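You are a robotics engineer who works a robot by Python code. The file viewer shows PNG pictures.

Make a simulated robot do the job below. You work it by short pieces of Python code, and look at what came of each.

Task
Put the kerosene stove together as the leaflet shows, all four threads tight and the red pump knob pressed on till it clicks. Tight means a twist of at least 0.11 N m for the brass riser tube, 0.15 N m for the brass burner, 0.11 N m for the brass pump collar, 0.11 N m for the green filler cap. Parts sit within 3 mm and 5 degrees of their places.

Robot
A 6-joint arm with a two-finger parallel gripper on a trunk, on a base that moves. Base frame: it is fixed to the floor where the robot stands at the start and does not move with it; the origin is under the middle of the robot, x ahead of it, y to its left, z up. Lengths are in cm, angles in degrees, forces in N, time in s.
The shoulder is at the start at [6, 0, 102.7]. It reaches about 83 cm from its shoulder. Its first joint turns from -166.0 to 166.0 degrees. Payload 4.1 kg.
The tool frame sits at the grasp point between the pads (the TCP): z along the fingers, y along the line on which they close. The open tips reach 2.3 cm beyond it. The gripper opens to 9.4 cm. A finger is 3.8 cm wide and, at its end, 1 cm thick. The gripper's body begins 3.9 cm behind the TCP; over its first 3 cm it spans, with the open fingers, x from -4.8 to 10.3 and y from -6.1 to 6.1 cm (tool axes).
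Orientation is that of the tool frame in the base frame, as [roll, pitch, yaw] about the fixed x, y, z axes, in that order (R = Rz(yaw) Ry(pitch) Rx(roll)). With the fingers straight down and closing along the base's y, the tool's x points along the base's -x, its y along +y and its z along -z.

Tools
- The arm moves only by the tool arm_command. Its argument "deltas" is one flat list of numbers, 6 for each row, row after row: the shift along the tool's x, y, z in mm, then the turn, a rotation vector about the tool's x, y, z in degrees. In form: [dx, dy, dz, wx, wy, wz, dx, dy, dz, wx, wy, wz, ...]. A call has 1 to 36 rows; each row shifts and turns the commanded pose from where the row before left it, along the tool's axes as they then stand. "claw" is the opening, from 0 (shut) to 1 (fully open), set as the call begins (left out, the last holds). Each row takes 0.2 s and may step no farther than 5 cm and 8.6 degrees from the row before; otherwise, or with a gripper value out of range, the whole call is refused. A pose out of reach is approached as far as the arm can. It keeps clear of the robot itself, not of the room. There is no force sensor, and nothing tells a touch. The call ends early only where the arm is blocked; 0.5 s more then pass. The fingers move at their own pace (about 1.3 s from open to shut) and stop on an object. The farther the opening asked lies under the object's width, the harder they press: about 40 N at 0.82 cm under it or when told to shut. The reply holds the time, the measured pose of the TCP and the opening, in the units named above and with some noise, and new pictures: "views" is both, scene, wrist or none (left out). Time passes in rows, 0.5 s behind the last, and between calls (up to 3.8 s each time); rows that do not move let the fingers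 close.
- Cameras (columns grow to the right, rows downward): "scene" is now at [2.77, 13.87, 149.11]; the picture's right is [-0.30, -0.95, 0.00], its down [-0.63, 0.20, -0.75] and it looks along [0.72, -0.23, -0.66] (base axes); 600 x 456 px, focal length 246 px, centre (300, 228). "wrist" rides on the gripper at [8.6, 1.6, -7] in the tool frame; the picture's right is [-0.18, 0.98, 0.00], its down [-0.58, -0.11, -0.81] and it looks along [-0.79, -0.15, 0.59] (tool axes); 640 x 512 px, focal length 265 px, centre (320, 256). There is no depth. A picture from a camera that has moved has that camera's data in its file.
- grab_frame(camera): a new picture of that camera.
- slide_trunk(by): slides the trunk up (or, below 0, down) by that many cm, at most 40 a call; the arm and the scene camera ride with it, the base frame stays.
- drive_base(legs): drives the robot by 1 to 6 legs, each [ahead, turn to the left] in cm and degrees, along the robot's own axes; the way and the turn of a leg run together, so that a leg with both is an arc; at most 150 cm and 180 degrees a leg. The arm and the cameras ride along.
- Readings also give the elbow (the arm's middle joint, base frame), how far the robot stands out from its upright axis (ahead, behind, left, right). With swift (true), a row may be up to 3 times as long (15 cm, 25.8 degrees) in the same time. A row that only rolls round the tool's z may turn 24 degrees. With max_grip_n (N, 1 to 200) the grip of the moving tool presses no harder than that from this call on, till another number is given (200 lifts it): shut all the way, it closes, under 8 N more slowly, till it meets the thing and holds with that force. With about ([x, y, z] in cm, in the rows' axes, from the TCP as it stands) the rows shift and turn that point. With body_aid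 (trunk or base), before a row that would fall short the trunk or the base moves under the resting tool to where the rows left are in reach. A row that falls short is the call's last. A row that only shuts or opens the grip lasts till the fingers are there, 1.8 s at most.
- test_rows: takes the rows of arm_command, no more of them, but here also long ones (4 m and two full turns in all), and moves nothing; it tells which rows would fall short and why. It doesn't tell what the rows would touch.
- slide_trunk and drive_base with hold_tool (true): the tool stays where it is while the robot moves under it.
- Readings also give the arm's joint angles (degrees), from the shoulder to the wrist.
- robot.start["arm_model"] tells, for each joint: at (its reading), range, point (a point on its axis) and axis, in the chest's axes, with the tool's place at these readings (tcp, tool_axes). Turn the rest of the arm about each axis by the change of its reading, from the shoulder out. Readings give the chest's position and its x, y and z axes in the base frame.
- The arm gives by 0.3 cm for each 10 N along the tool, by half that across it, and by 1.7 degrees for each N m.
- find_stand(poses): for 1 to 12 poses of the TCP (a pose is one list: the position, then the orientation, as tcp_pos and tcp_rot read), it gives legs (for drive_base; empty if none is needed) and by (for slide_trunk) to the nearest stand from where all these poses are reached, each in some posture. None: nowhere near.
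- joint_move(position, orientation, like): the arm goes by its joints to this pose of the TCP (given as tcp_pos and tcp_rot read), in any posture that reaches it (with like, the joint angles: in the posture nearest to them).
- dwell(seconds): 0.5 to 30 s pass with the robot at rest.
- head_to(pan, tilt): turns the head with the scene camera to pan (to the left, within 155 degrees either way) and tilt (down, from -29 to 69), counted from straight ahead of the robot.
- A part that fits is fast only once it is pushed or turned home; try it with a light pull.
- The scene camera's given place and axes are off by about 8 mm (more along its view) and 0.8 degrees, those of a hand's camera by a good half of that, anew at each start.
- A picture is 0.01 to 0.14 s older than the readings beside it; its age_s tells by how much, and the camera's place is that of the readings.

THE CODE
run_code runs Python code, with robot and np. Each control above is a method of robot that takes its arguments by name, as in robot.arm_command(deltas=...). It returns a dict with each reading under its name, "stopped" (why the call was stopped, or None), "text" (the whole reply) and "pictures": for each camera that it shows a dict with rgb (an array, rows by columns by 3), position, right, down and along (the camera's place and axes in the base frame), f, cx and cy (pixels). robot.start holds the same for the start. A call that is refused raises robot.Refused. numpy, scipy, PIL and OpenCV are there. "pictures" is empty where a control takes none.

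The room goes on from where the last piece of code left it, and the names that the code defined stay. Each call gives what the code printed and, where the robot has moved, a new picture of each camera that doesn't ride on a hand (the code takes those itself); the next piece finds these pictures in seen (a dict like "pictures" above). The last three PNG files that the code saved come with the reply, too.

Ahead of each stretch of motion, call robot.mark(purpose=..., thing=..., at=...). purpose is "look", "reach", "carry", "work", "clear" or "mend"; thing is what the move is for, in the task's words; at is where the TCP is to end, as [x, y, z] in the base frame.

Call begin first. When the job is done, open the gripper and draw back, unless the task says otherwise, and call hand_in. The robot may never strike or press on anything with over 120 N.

Request:
begin()

```text
The code runs in /workdir/runs/start0.
time_s: 0.0
tcp_pos: [27.49, -30.56, 114.35]
tcp_rot: [-180.0, -0.1, 180.0]
opening: 9.42
joint angles: [54.7, -0.5, 0.0, 99.8, 0.0, 80.7, -54.7]
elbow: [7.67, -2.85, 134.2]
trunk travel left (down, up): [-45.7, 13.3]
robot x, y, heading: [0.22, -0.12, -0.0]
stands out: [32.7, 25.5, 27.2, 36.5]
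chest position: [0.08, 0.0, 102.65]
chest axes: [[1.0, 0.0, 0.0], [0.0, 1.0, 0.0], [0.0, 0.0, 1.0]]
head pan, tilt: [-17.5, 41.2]
at 0 s; pictures: scene
```

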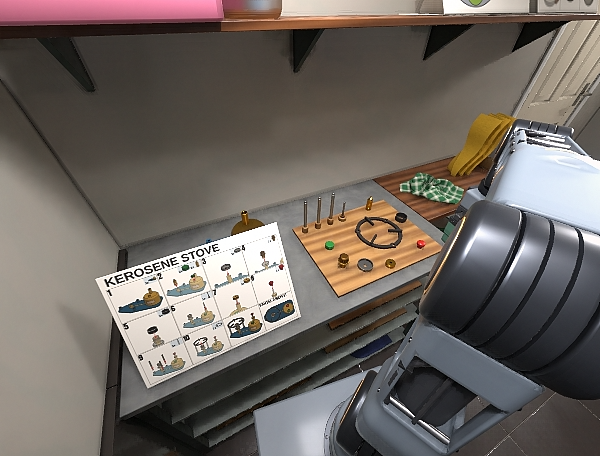

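```python
import numpy as np, cv2
from PIL import Image
for k,v in robot.start.items():
    if k!='pictures': print(k, v)
for k,p in robot.start['pictures'].items():
    print(k,{a:b for a,b in p.items() if a!='rgb'})
r=robot.grab_frame(camera='wrist')
print(r['text'])
p=r['pictures']['wrist']
print({a:b for a,b in p.items() if a!='rgb'})
Image.fromarray(p['rgb']).save('w.png')
s=robot.start['pictures']['scene']['rgb']
Image.fromarray(s).crop((80,200,320,400)).resize((1440,1200),Image.LANCZOS).save('a.png')
Image.fromarray(s).crop((280,170,480,320)).resize((1400,1050),Image.LANCZOS).save('b.png')
```

```text
stopped None
text time_s: 0.0
tcp_pos: [27.49, -30.56, 114.35]
tcp_rot: [-180.0, -0.1, 180.0]
opening: 9.42
joint angles: [54.7, -0.5, 0.0, 99.8, 0.0, 80.7, -54.7]
elbow: [7.67, -2.85, 134.2]
trunk travel left (down, up): [-45.7, 13.3]
robot x, y, heading: [0.22, -0.12, -0.0]
stands out: [32.7, 25.5, 27.2, 36.5]
chest position: [0.08, 0.0, 102.65]
chest axes: [[1.0, 0.0, 0.0], [0.0, 1.0, 0.0], [0.0, 0.0, 1.0]]
head pan, tilt: [-17.5, 41.2]
time_s 0.0
tcp_pos [27.49, -30.56, 114.35]
tcp_rot [-180.0, -0.1, 180.0]
opening 9.42
joint angles [54.7, -0.5, 0.0, 99.8, 0.0, 80.7, -54.7]
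elbow [7.67, -2.85, 134.2]
trunk travel left (down, up) [-45.7, 13.3]
robot x, y, heading [0.22, -0.12, -0.0]
stands out [32.7, 25.5, 27.2, 36.5]
chest position [0.08, 0.0, 102.65]
chest axes [[1.0, 0.0, 0.0], [0.0, 1.0, 0.0], [0.0, 0.0, 1.0]]
head pan, tilt [-17.5, 41.2]
arm_model {'at': [54.71, -0.46, 0.0, 99.75, 0.0, 80.7, -54.71], 'range': [[-164.0, 164.0], [-84.0, 118.0], [0.0, 0.0], [2.0, 147.0], [-164.0, 164.0], [-115.0, 115.0], [-172.0, 172.0]], 'point': [[6.0, 0.0, -16.08], [6.0, 0.0, 0.01], [5.96, 0.06, 9.37], [7.95, -2.75, 31.25], [14.44, -11.91, 33.09], [27.49, -30.37, 29.38], [27.49, -30.37, 22.38]], 'axis': [[0.0, 0.0, -1.0], [0.8163, 0.5777, 0.0], [0.0, 0.0, 0.0], [0.8163, 0.5777, 0.0], [0.5701, -0.8056, -0.1616], [0.8163, 0.5777, -0.0001], [0.0, -0.0001, -1.0]], 'slides': [False, False, False, False, False, False, False], 'tcp': [27.49, -30.37, 11.68], 'tool_axes': [[-1.0, 0.0, 0.0], [0.0, 1.0, -0.0001], [0.0, -0.0001, -1.0]]}
scene {'position': array([  2.77,  13.87, 149.11]), 'right': array([-0.3013, -0.9535,  0.    ]), 'down': array([-0.6285,  0.1986, -0.752 ]), 'along': array([ 0.7171, -0.2266, -0.6591]), 'f': 246.5, 'cx': 300.0, 'cy': 228.0, 'age_s': 0.035}
wrist {'position': array([ 18.85, -28.63, 121.31]), 'right': array([ 1.833e-01,  9.830e-01, -5.000e-04]), 'down': array([ 0.581 , -0.1079,  0.8067]), 'along': array([ 0.7929, -0.1482, -0.591 ]), 'f': 265.0, 'cx': 320.0, 'cy': 256.0, 'age_s': 0.036}
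taken
{'position': array([ 18.85, -28.63, 121.31]), 'right': array([ 1.833e-01,  9.830e-01, -5.000e-04]), 'down': array([ 0.581 , -0.1079,  0.8067]), 'along': array([ 0.7929, -0.1482, -0.591 ]), 'f': 265.0, 'cx': 320.0, 'cy': 256.0, 'age_s': 0.036}
at 0 s; pictures: w.png, a.png, b.png
```

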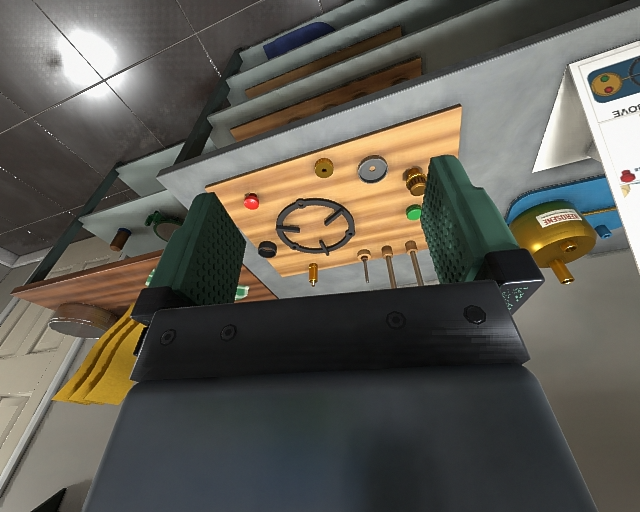

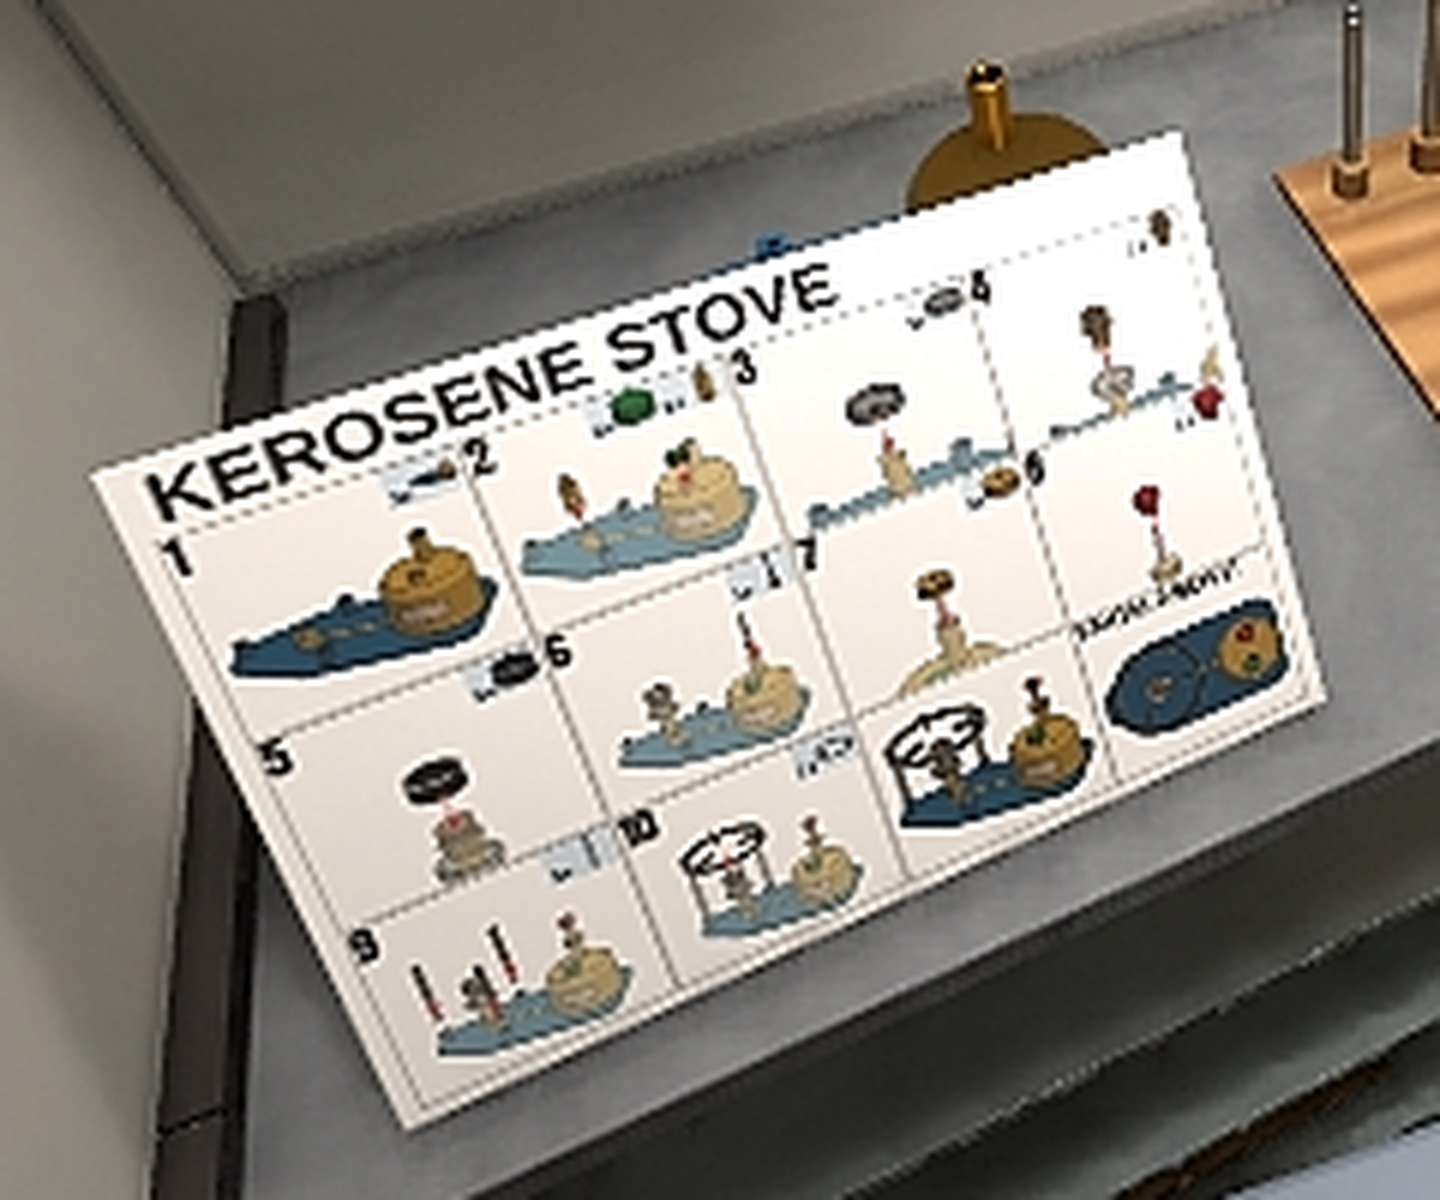

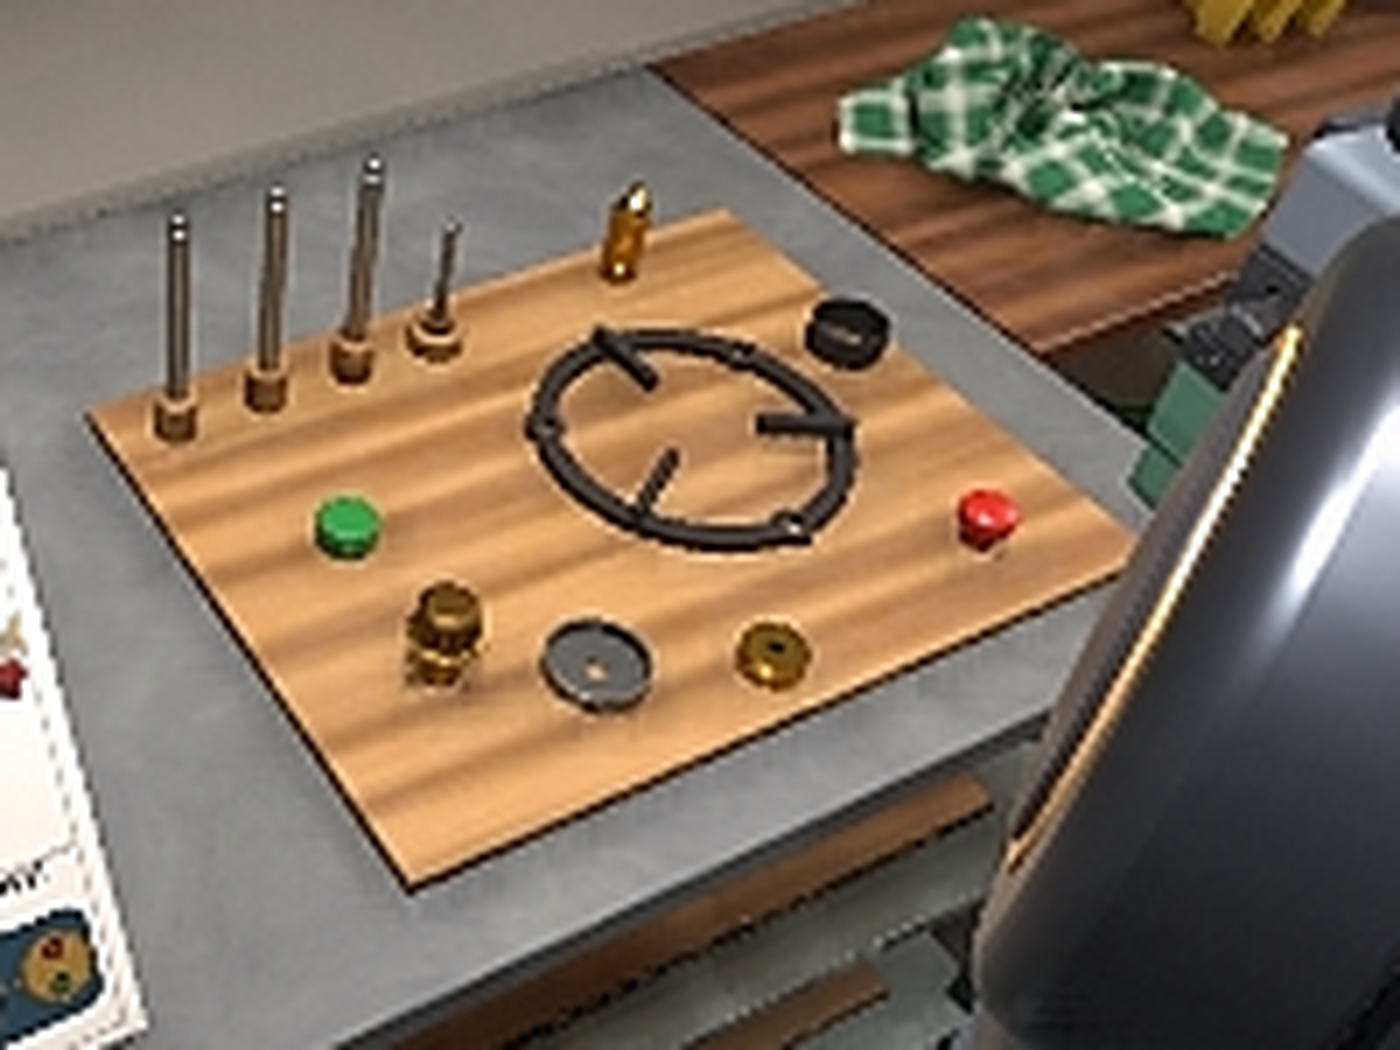

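```python
from scipy.spatial.transform import Rotation as Rot
def grab(cam,n=4):
    ps=[robot.grab_frame(camera=cam)['pictures'][cam] for _ in range(n)]
    p=dict(ps[-1]); p['rgb']=np.mean([q['rgb'].astype(float) for q in ps],0).round().astype(np.uint8)
    for k in ['position','right','down','along']:
        p[k]=np.mean([q[k] for q in ps],0)
    p['all']=[{k:q[k] for k in ['position','right','down','along']} for q in ps]
    return p
def ray(p,u,v):
    d=np.array(p['along'])+(u-p['cx'])/p['f']*np.array(p['right'])+(v-p['cy'])/p['f']*np.array(p['down'])
    return np.array(p['position'],float), d/np.linalg.norm(d)
def onz(p,u,v,z):
    o,d=ray(p,u,v); return o+d*(z-o[2])/d[2]
def proj(p,X):
    d=np.array(X,float)-np.array(p['position'])
    z=d@np.array(p['along'])
    return np.stack([p['cx']+p['f']*(d@np.array(p['right']))/z, p['cy']+p['f']*(d@np.array(p['down']))/z],-1)
def tri(obs):
    A=np.zeros((3,3));b=np.zeros(3)
    for p,u,v in obs:
        o,d=ray(p,u,v); M=np.eye(3)-np.outer(d,d); A+=M; b+=M@o
    X=np.linalg.solve(A,b)
    return X,[np.round(proj(p,X)-[u,v],1) for p,u,v in obs]
def crop(p,box,s,name,grid=True,rot=False,gamma=1.0):
    from PIL import ImageDraw
    rgb=p['rgb'] if isinstance(p,dict) else p
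    if gamma!=1: rgb=(255*(rgb/255.)**gamma).astype(np.uint8)
    x0,y0,x1,y1=[int(a) for a in box]
    im=Image.fromarray(rgb).crop((x0,y0,x1,y1)).resize(((x1-x0)*s,(y1-y0)*s),Image.BICUBIC)
    if grid:
        d=ImageDraw.Draw(im)
        st=10 if (x1-x0)<=160 else 20
        for x in range((x0//st+1)*st,x1,st):
            d.line([((x-x0)*s,0),((x-x0)*s,8)],fill=(255,0,255)); d.text(((x-x0)*s+2,8),str(x),fill=(255,0,255))
        for y in range((y0//st+1)*st,y1,st):
            d.line([(0,(y-y0)*s),(8,(y-y0)*s)],fill=(255,0,255)); d.text((10,(y-y0)*s-4),str(y),fill=(255,0,255))
    if rot: im=im.rotate(180)
    im.save(name); return im
S0=grab('scene',8); W0=grab('wrist',8)
print(W0['all'][:3])
crop(W0,(190,90,480,300),5,'a.png')
crop(W0,(480,30,640,300),5,'b.png')
crop(S0,(80,200,320,400),6,'c.png')
```

```text
[{'position': array([ 18.85, -28.63, 121.31]), 'right': array([ 1.833e-01,  9.830e-01, -5.000e-04]), 'down': array([ 0.581 , -0.1079,  0.8067]), 'along': array([ 0.7929, -0.1482, -0.591 ])}, {'position': array([ 18.85, -28.63, 121.31]), 'right': array([ 1.833e-01,  9.830e-01, -5.000e-04]), 'down': array([ 0.581 , -0.1079,  0.8067]), 'along': array([ 0.7929, -0.1482, -0.591 ])}, {'position': array([ 18.85, -28.63, 121.31]), 'right': array([ 1.833e-01,  9.830e-01, -5.000e-04]), 'down': array([ 0.581 , -0.1079,  0.8067]), 'along': array([ 0.7929, -0.1482, -0.591 ])}]
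at 0 s; pictures: a.png, b.png, c.png
```

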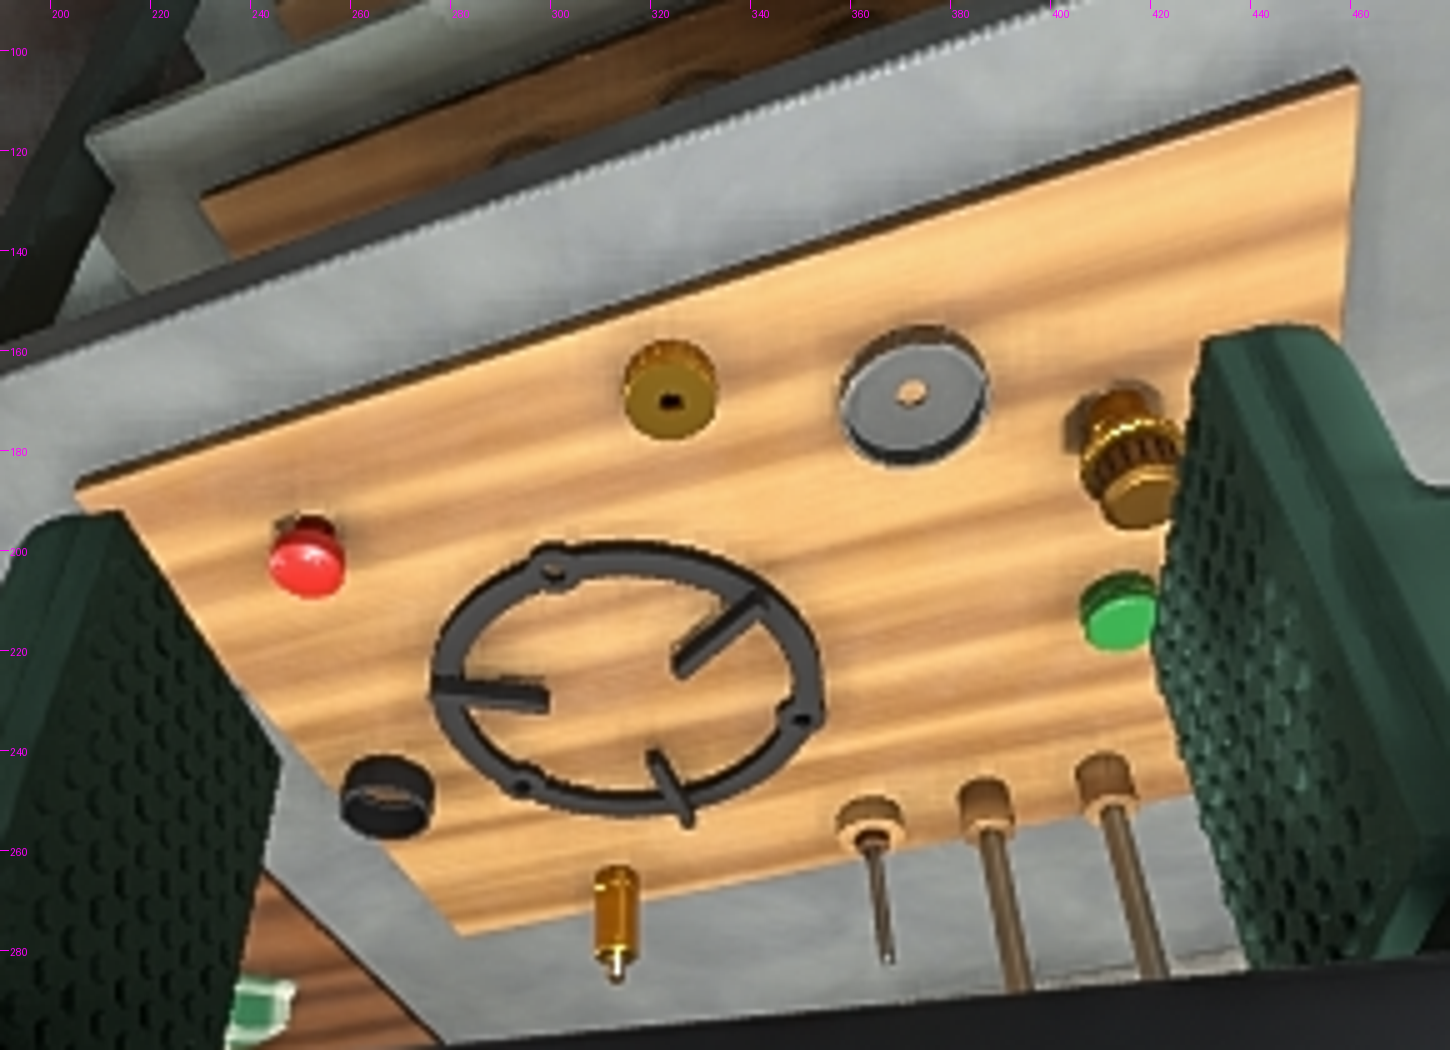

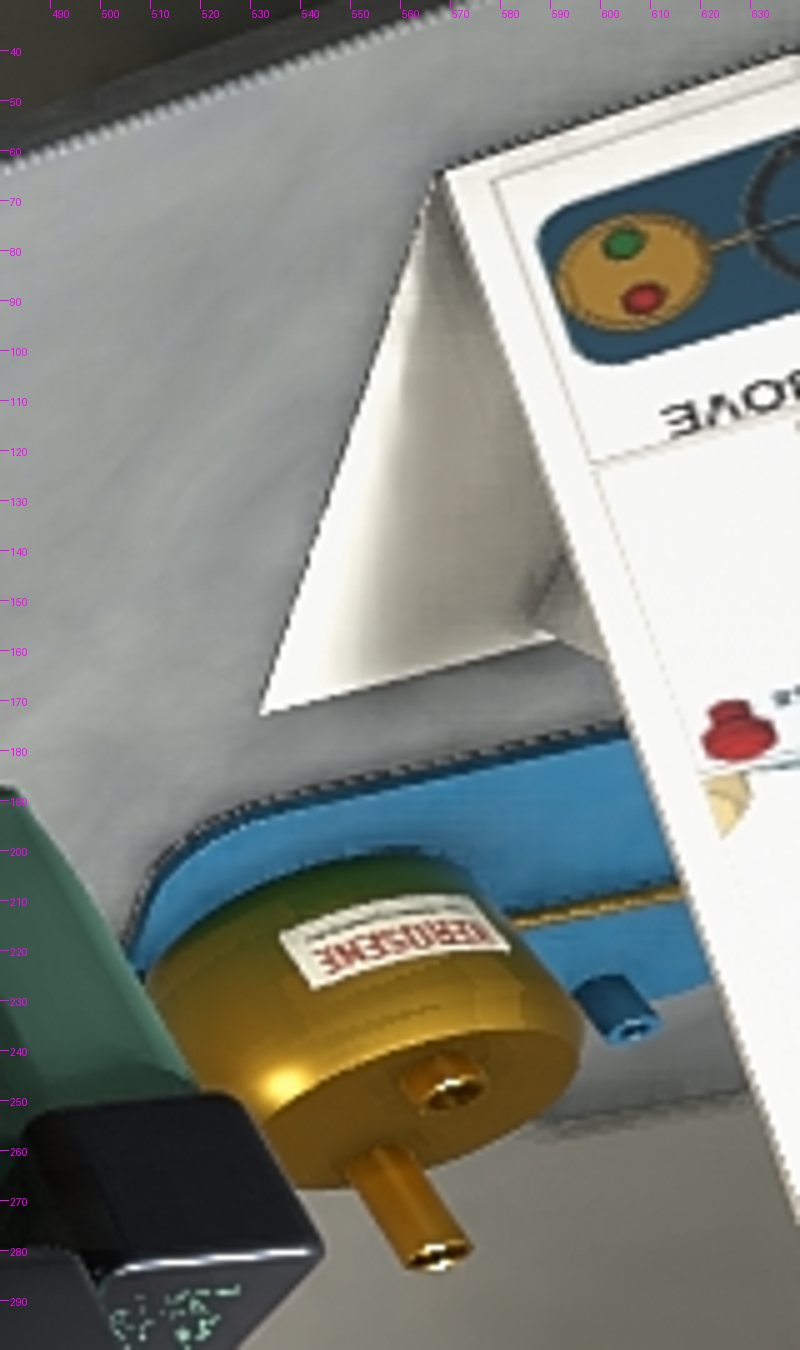

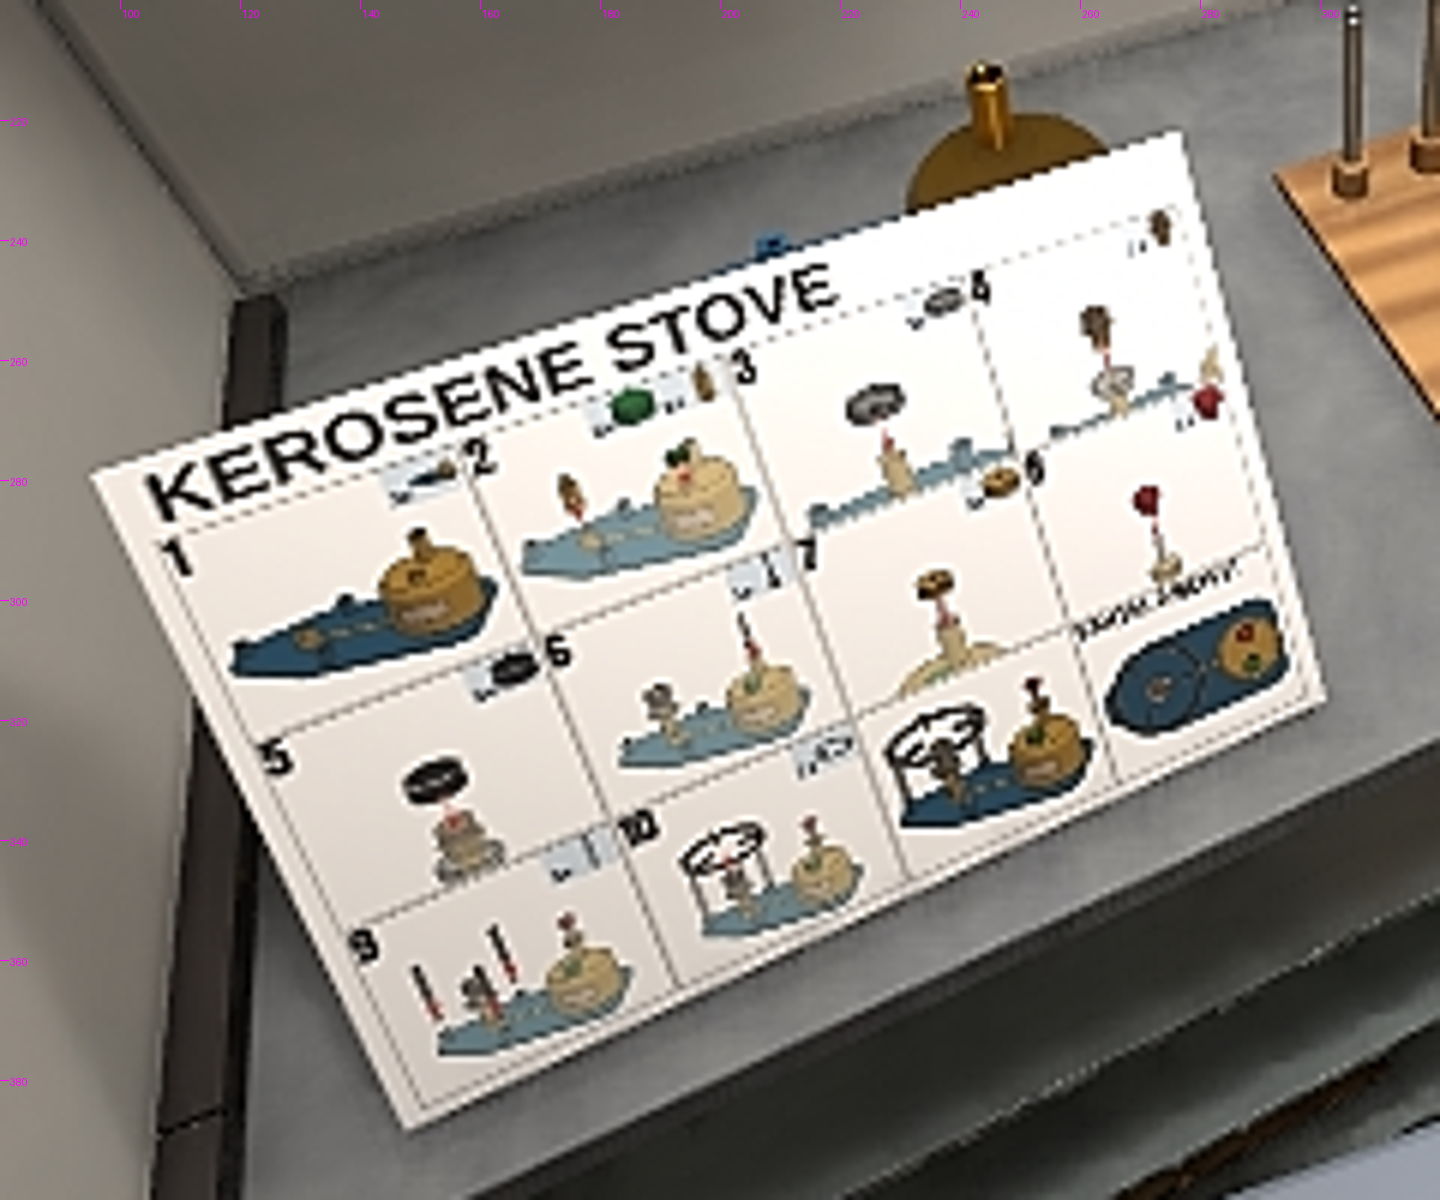

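```python
np.set_printoptions(precision=2,suppress=True)
F={'b_nl':((338.6,296.9),(462,106.8)),'b_fr':((383.1,199.6),(282.2,277.4)),'green':((329.6,243.9),(414.4,214.4)),
'red':((421.1,243.1),(251.6,203.6)),'collar':((391,262.6),(324.2,170.2)),'dish':((365.1,265.4),(372.4,168.2)),
'riser':((371.4,196.7),(313.2,285.6)),'rod':((344.6,202.6),(367.6,282)),
'pumptube':((80+985/6,200+72/6),(480+437/5,30+1256/5)),'leaf_br':((80+1326/6,200+700/6),(480+440/5,30+173/5)),
'sock':((80+772/6,200+240/6),(480+635/5,30+1027/5)),'burner':((280+450/7,170+603/7),(190+1140/5,90+502/5))}
for k,(a,b) in F.items():
    print(k,*tri([(S0,*a),(W0,*b)]))
```

```text
b_nl [ 41.34 -11.37  80.46] [array([0.4, 1.2]), array([-0.1,  3. ])]
b_fr [ 82.01 -51.91  81.79] [array([-0.6,  2.4]), array([-1.1,  3.8])]
green [ 61.94 -16.67  82.29] [array([0.2, 2.5]), array([-0.4,  4.7])]
red [ 49.67 -47.03  85.67] [array([0.2, 1.8]), array([0.2, 3.7])]
collar [ 46.4  -33.01  83.65] [array([0.4, 1.6]), array([0.3, 3.5])]
dish [ 49.06 -24.85  81.82] [array([0.5, 2.1]), array([0.2, 4.4])]
riser [ 77.45 -41.68  88.29] [array([-0.7,  2.9]), array([-1.3,  4.8])]
rod [ 75.13 -27.84  89.9 ] [array([-0.5,  2.7]), array([-0.9,  4.6])]
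pumptube [74.66 12.1  94.48] [array([-0.1,  3.5]), array([-1. ,  6.1])]
leaf_br [38.91  1.95 79.35] [array([0.6, 1.8]), array([-0.7,  4.7])]
sock [76.76 26.88 82.86] [array([0.1, 3.5]), array([-1. ,  5.9])]
burner [ 52.05 -17.69  85.8 ] [array([0.3, 2.2]), array([-0.2,  4.5])]
at 0 s; pictures: none, as the robot has not moved
```

```python
zt=79.5
for n,uv in {'leaf_br':(301,316.6),'leaf_bl':(148.3,388.2),'tab_fl':(120,418),'tab_bl':(127,249),'tab_br':(372.5,179.5),'tab_front':(300,333.5)}.items():
    print(n,onz(S0,*uv,zt))
# leaflet top: same y as bottom corners
for n,uv,y in [('tr',(276.8,221.8),onz(S0,301,316.6,zt)[1]),('tl',(95,278.3),onz(S0,148.3,388.2,zt)[1])]:
    o,d=ray(S0,*uv); print(n,o+d*(y-o[1])/d[1])
print('leaf floor back', onz(W0,480+260/5,30+715/5,zt), onz(W0,480+440/5,30+173/5,zt))
for z in (20,30,40): print('base corner',z,onz(S0,255,410,z),onz(S0,375,368,z))
# shelf
for uv in [(40,40),(300,29),(75,90),(297,71)]:
    o,d=ray(S0,*uv); print(uv,[o+d*(x-o[0])/d[0] for x in (60,70,88)])
down=[-180,0,180]
for P in ([77.5,-41.7,86],[75,-12,92],[76.8,26.9,92],[70,38,92],[74,12,97]):
    r=robot.find_stand(poses=[list(P)+down]); print(P,r['text'])
r=robot.find_stand(poses=[list(P)+down for P in ([77.5,-41.7,86],[75,-12,92],[76.8,26.9,92],[70,38,92],[74,12,97])]); print(r['text'])
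crop(S0,(0,0,600,456),2,'a.png',gamma=0.6)
```

```text
leaf_br [39.47  1.95 79.5 ]
leaf_bl [32.73 43.54 79.5 ]
tab_fl [28.21 48.86 79.5 ]
tab_bl [87.  58.1 79.5]
tab_br [105.2 -60.5  79.5]
tab_front [34.57  3.82 79.5 ]
tr [66.71  1.95 95.34]
tl [ 43.81  43.54 109.38]
leaf floor back [56.38  4.66 79.5 ] [38.25  1.63 79.5 ]
base corner 20 [35.52 23.87 20.  ] [ 34.68 -34.14  20.  ]
base corner 30 [32.99 23.1  30.  ] [ 32.21 -30.42  30.  ]
base corner 40 [30.45 22.33 40.  ] [ 29.74 -26.7   40.  ]
(40, 40) [array([ 60.  ,  37.59, 145.88]), array([ 70.  ,  41.74, 145.31]), array([ 88.  ,  49.2 , 144.29])]
(300, 29) [array([ 60.  ,  -4.21, 146.68]), array([ 70.  ,  -7.37, 146.25]), array([ 88.  , -13.06, 145.49])]
(75, 90) [array([ 60.  ,  36.55, 138.97]), array([ 70.  ,  40.51, 137.2 ]), array([ 88.  ,  47.64, 134.01])]
(297, 71) [array([ 60.  ,  -3.56, 139.91]), array([ 70.  ,  -6.61, 138.31]), array([ 88.  , -12.09, 135.41])]
[77.5, -41.7, 86] legs: [[0.0, -76.0], [61.85, 0.0], [0.0, 76.0]]
by: 0.0
[75, -12, 92] legs: [[0.0, -63.4], [16.77, 0.0], [0.0, 63.4]]
by: 0.0
[76.8, 26.9, 92] legs: None
by: None
[70, 38, 92] legs: None
by: None
[74, 12, 97] legs: None
by: None
legs: None
by: None
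at 0 s; pictures: scene, a.png
```

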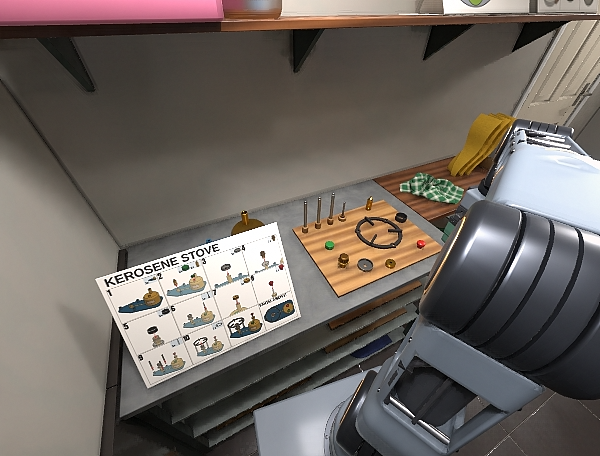

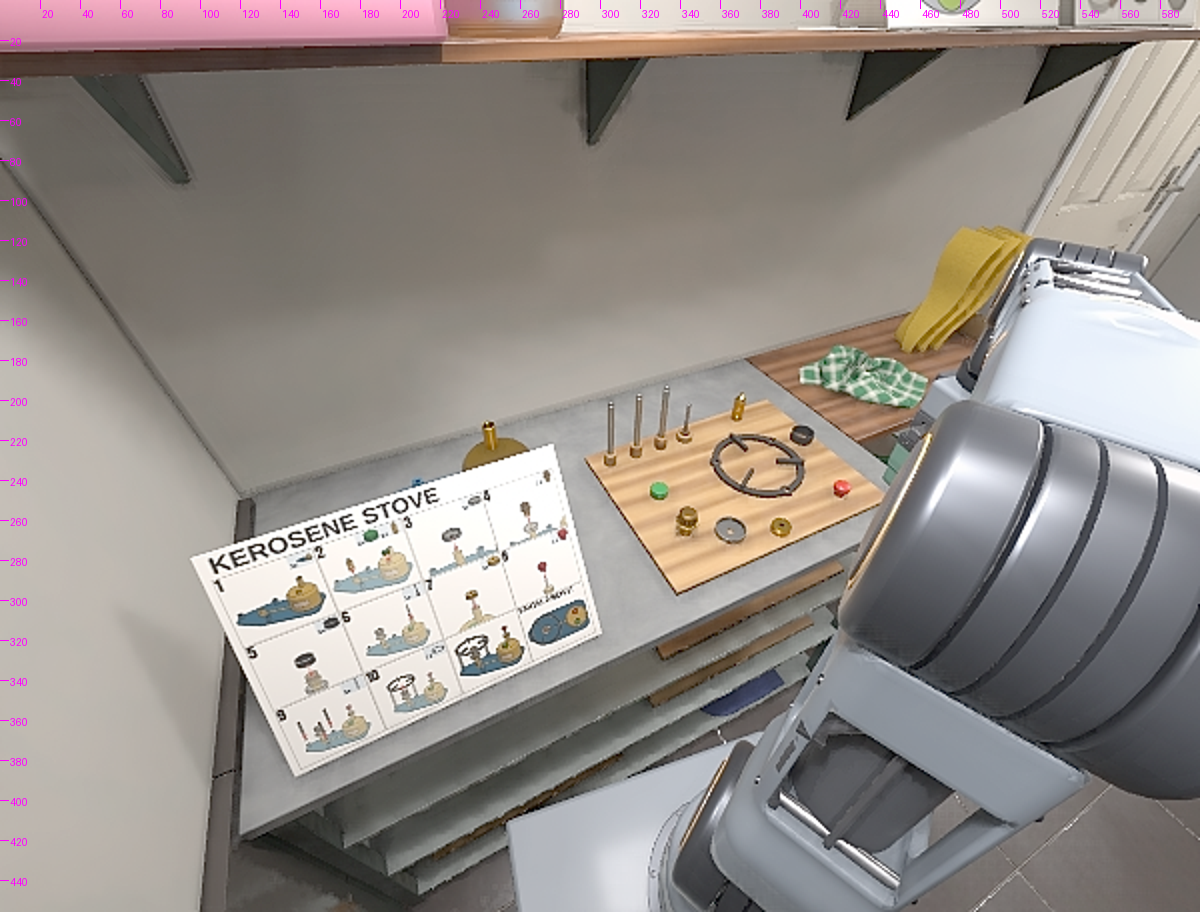

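```python
robot.mark(purpose='look',thing='table front and stove',at=[27.5,-30.5,114.3])
r=robot.head_to(pan=25,tilt=62); print(r['text'])
S1=grab('scene',6)
print({k:S1[k] for k in ['position','right','down','along']})
crop(S1,(0,0,600,456),2,'a.png',gamma=0.6)
```

```text
time_s: 1.5
tcp_pos: [27.49, -30.56, 114.35]
tcp_rot: [-180.0, -0.1, 180.0]
opening: 9.42
joint angles: [54.7, -0.5, 0.0, 99.8, 0.0, 80.7, -54.7]
elbow: [7.67, -2.85, 134.2]
trunk travel left (down, up): [-45.7, 13.3]
robot x, y, heading: [0.22, -0.12, -0.0]
stands out: [32.7, 25.5, 30.0, 36.5]
chest position: [0.08, 0.0, 102.65]
chest axes: [[1.0, 0.0, 0.0], [0.0, 1.0, 0.0], [0.0, 0.0, 1.0]]
head pan, tilt: [25.0, 62.1]
{'position': array([  0.26,  19.57, 146.15]), 'right': array([ 0.42, -0.91,  0.  ]), 'down': array([-0.8 , -0.37, -0.47]), 'along': array([ 0.42,  0.2 , -0.88])}
at 1 s; pictures: scene, a.png
```

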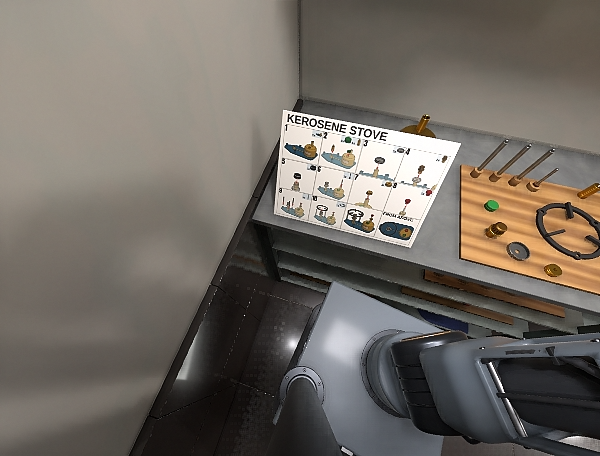

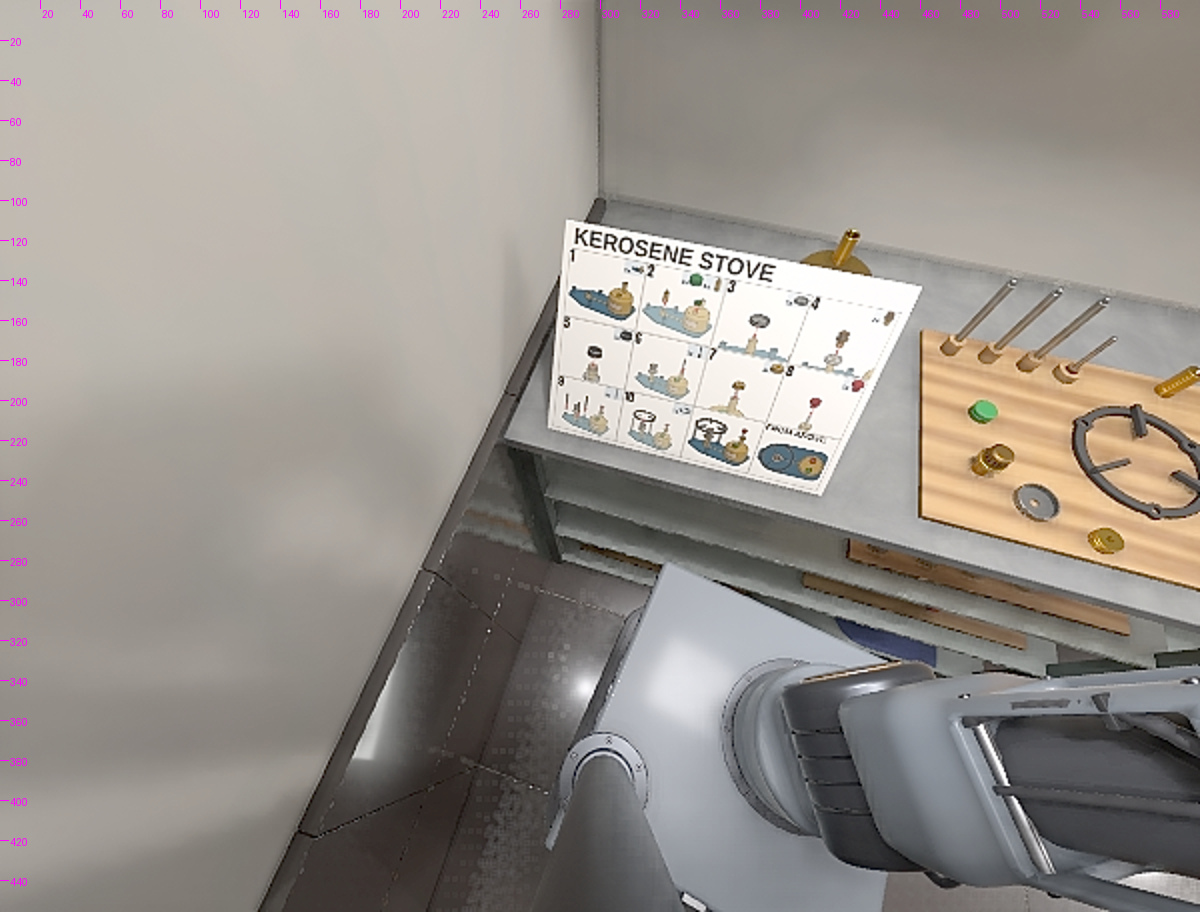

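```python
for y in (10,20,30,38):
    for x in (64,68,70,72,74,76):
        r=robot.find_stand(poses=[[x,y,90]+down]); print((x,y),r['legs'],r['by'])
print('plate',tri([(S0,255,410),(S1,333,282)]))
for n,uv in {'tab_fl':(252.5,219.5),'tab_f':(450,269),'tab_f2':(590,307),'tab_bl':(302.5,99),'leaf_bl':(274,214),'leaf_br':(411,247.5),'b_nl':(459.5,257.5),'b_fl':(460,165)}.items():
    print(n,onz(S1,*uv,zt))
print('leg foot',onz(S1,279,281,0),onz(S0,210,448,0))
print('leaf tl',tri([(S0,95,278.3),(S1,283,110)]),'tr',tri([(S0,276.8,221.8),(S1,461,143)]))
print('wall foot',onz(S1,220,284,0),onz(S1,150,435,0))
```

```text
(64, 10) [[0.0, -45.0], [10.61, 0.0], [0.0, 60.0]] 0.0
(68, 10) [[0.0, -45.0], [10.61, 0.0], [0.0, 60.0]] 0.0
(70, 10) [[0.0, -45.0], [10.61, 0.0], [0.0, 60.0]] 0.0
(72, 10) [[0.0, -45.0], [10.61, 0.0], [0.0, 60.0]] 0.0
(74, 10) None None
(76, 10) None None
(64, 20) [[0.0, -45.0], [10.61, 0.0], [0.0, 60.0]] 0.0
(68, 20) [[0.0, -45.0], [10.61, 0.0], [0.0, 60.0]] 0.0
(70, 20) None None
(72, 20) None None
(74, 20) None None
(76, 20) None None
(64, 30) [[0.0, -90.0], [-15.0, 0.0], [0.0, 90.0]] 0.0
(68, 30) None None
(70, 30) None None
(72, 30) None None
(74, 30) None None
(76, 30) None None
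(64, 38) None None
(68, 38) None None
(70, 38) None None
(72, 38) None None
(74, 38) None None
(76, 38) None None
plate (array([19.85, 19.15, 82.45]), [array([-0.6, -0.7]), array([0.1, 0.8])])
tab_fl [28.75 49.22 79.5 ]
tab_f [38.32 -9.22 79.5 ]
tab_f2 [ 43.2  -44.11  79.5 ]
tab_bl [88.81 59.75 79.5 ]
leaf_bl [33.35 44.08 79.5 ]
leaf_br [40.22  2.24 79.5 ]
b_nl [ 43.01 -11.13  79.5 ]
b_fl [79.15 -6.12 79.5 ]
leg foot [32.4  48.55  0.  ] [32.61 47.36  0.  ]
leaf tl (array([ 47.07,  45.95, 106.38]), [array([-0.7, -0.4]), array([0.2, 0.6])]) tr (array([ 56.18,   4.16, 104.52]), [array([-0.9, -0.7]), array([0.4, 1.4])])
wall foot [15.83 79.73  0.  ] [-57.54  69.44   0.  ]
at 1 s; pictures: scene
```

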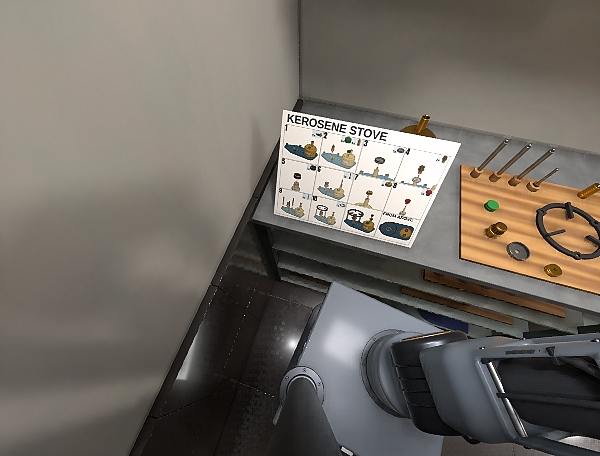

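```python
r=robot.head_to(pan=85,tilt=62); print(r['stands out'])
S2=grab('scene',6)
print({k:S2[k] for k in ['position','right','down','along']})
crop(S2,(260,200,600,456),4,'a.png',gamma=0.5)
```

```text
[32.7, 25.5, 26.8, 36.5]
{'position': array([ -5.4 ,  23.53, 146.15]), 'right': array([ 1.  , -0.09,  0.  ]), 'down': array([-0.08, -0.88, -0.47]), 'along': array([ 0.04,  0.47, -0.88])}
at 3 s; pictures: scene, a.png
```

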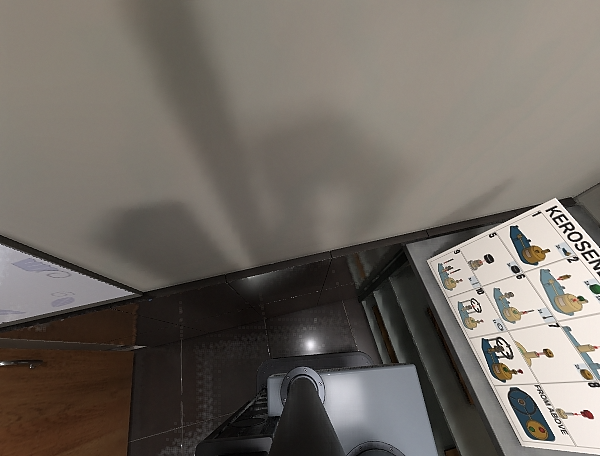

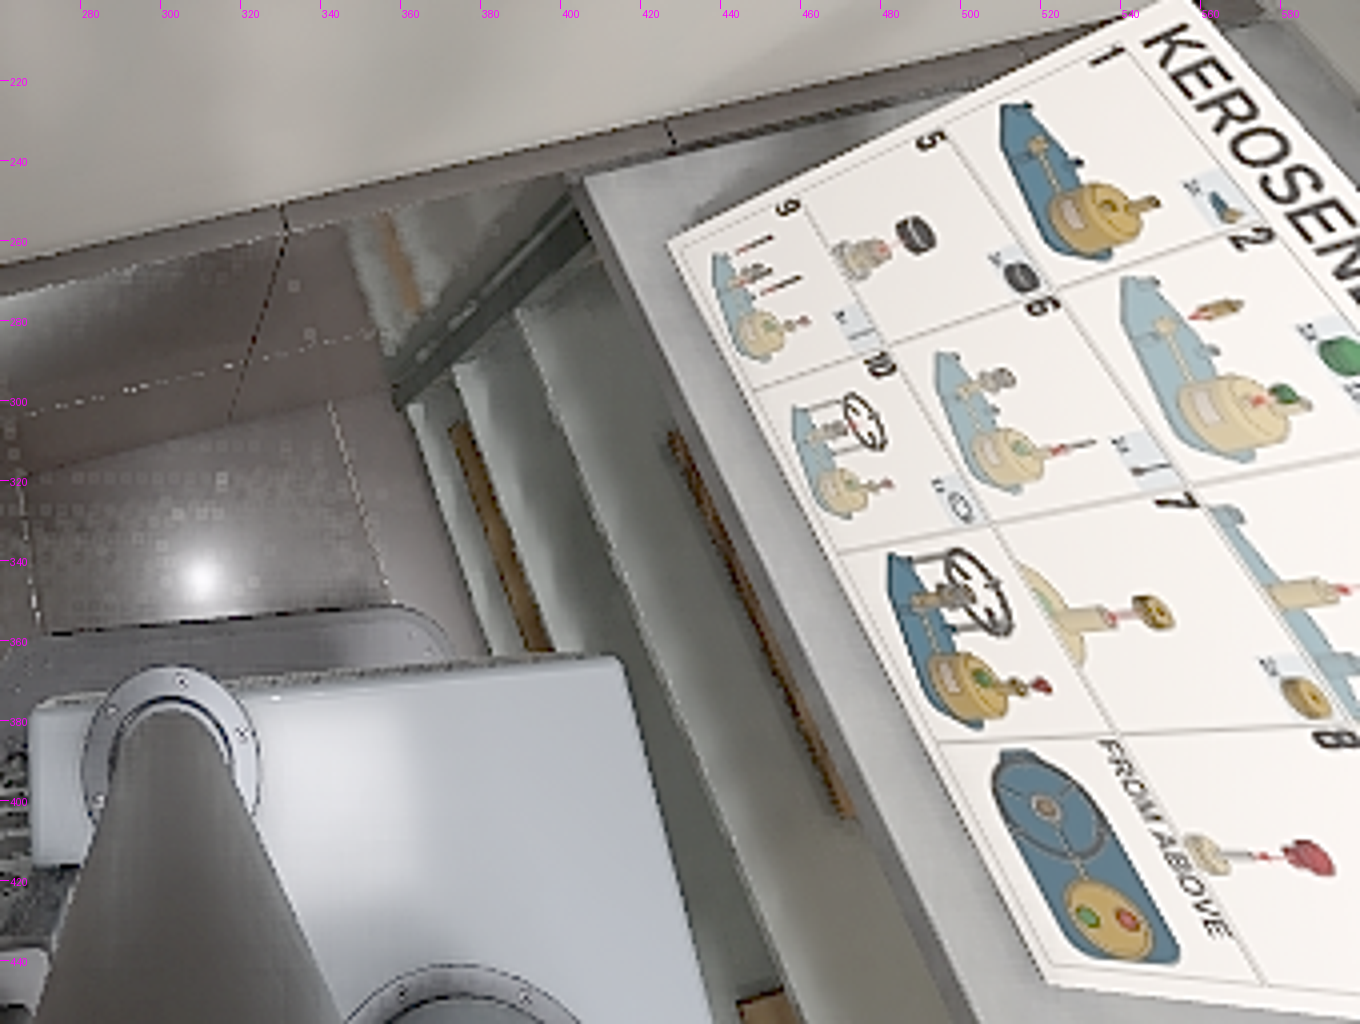

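```python
for z in (15,25,35): print(z,'base left',onz(S2,300,356,z),onz(S2,355,351,z),'front',onz(S2,372,362,z))
print('leg foot',onz(S2,359,301,0))
for z in (10,15): print('low shelf',onz(S2,362,302,z),onz(S2,383,363,z))
print('tab corner',tri([(S0,120,418),(S1,252.5,219.5),(S2,405.7,244.2)]))
print('plate',tri([(S0,255,410),(S1,333,282),(S2,414.5,364)]))
print('leaf tl',tri([(S0,95,278.3),(S1,283,110),(S2,556,198)]))
print('leaf bl',tri([(S0,148.3,388.2),(S1,274,214),(S2,426.7,260.2)]))
print('leaf br',tri([(S0,301,316.6),(S1,411,247.5),(S2,522,445.5)]))
crop(S2,(420,190,600,456),6,'a.png',grid=False)
Image.open('a.png').rotate(60,expand=True,resample=Image.BICUBIC).save('a.png')
```

```text
15 base left [-5.29 24.68 15.  ] [20.99 24.48 15.  ] front [28.02 19.23 15.  ]
25 base left [-5.3  24.59 25.  ] [18.97 24.4  25.  ] front [25.47 19.56 25.  ]
35 base left [-5.31 24.51 35.  ] [16.96 24.33 35.  ] front [22.92 19.89 35.  ]
leg foot [31.31 50.    0.  ]
low shelf [30.3  47.52 10.  ] [34.5  18.18 10.  ]
low shelf [28.99 46.64 15.  ] [33.04 18.38 15.  ]
tab corner (array([30.67, 51.9 , 74.32]), [array([-1.5, -2.1]), array([-1.4,  0.3]), array([-0.3,  2.4])])
plate (array([20.48, 19.51, 80.97]), [array([-1.9, -1.6]), array([-0.9, -0.4]), array([-1. ,  3.2])])
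leaf tl (array([ 49.8 ,  47.82, 103.98]), [array([-0.7, -1.2]), array([-0.9,  0.5]), array([0. , 1.4])])
leaf bl (array([35.49, 46.13, 74.5 ]), [array([-1.6, -1.9]), array([-1. ,  0.6]), array([-0.3,  2.1])])
leaf br (array([43.2 ,  1.14, 73.58]), [array([-1.1, -1.5]), array([-1.8,  1. ]), array([1.1, 3.6])])
at 3 s; pictures: a.png
```

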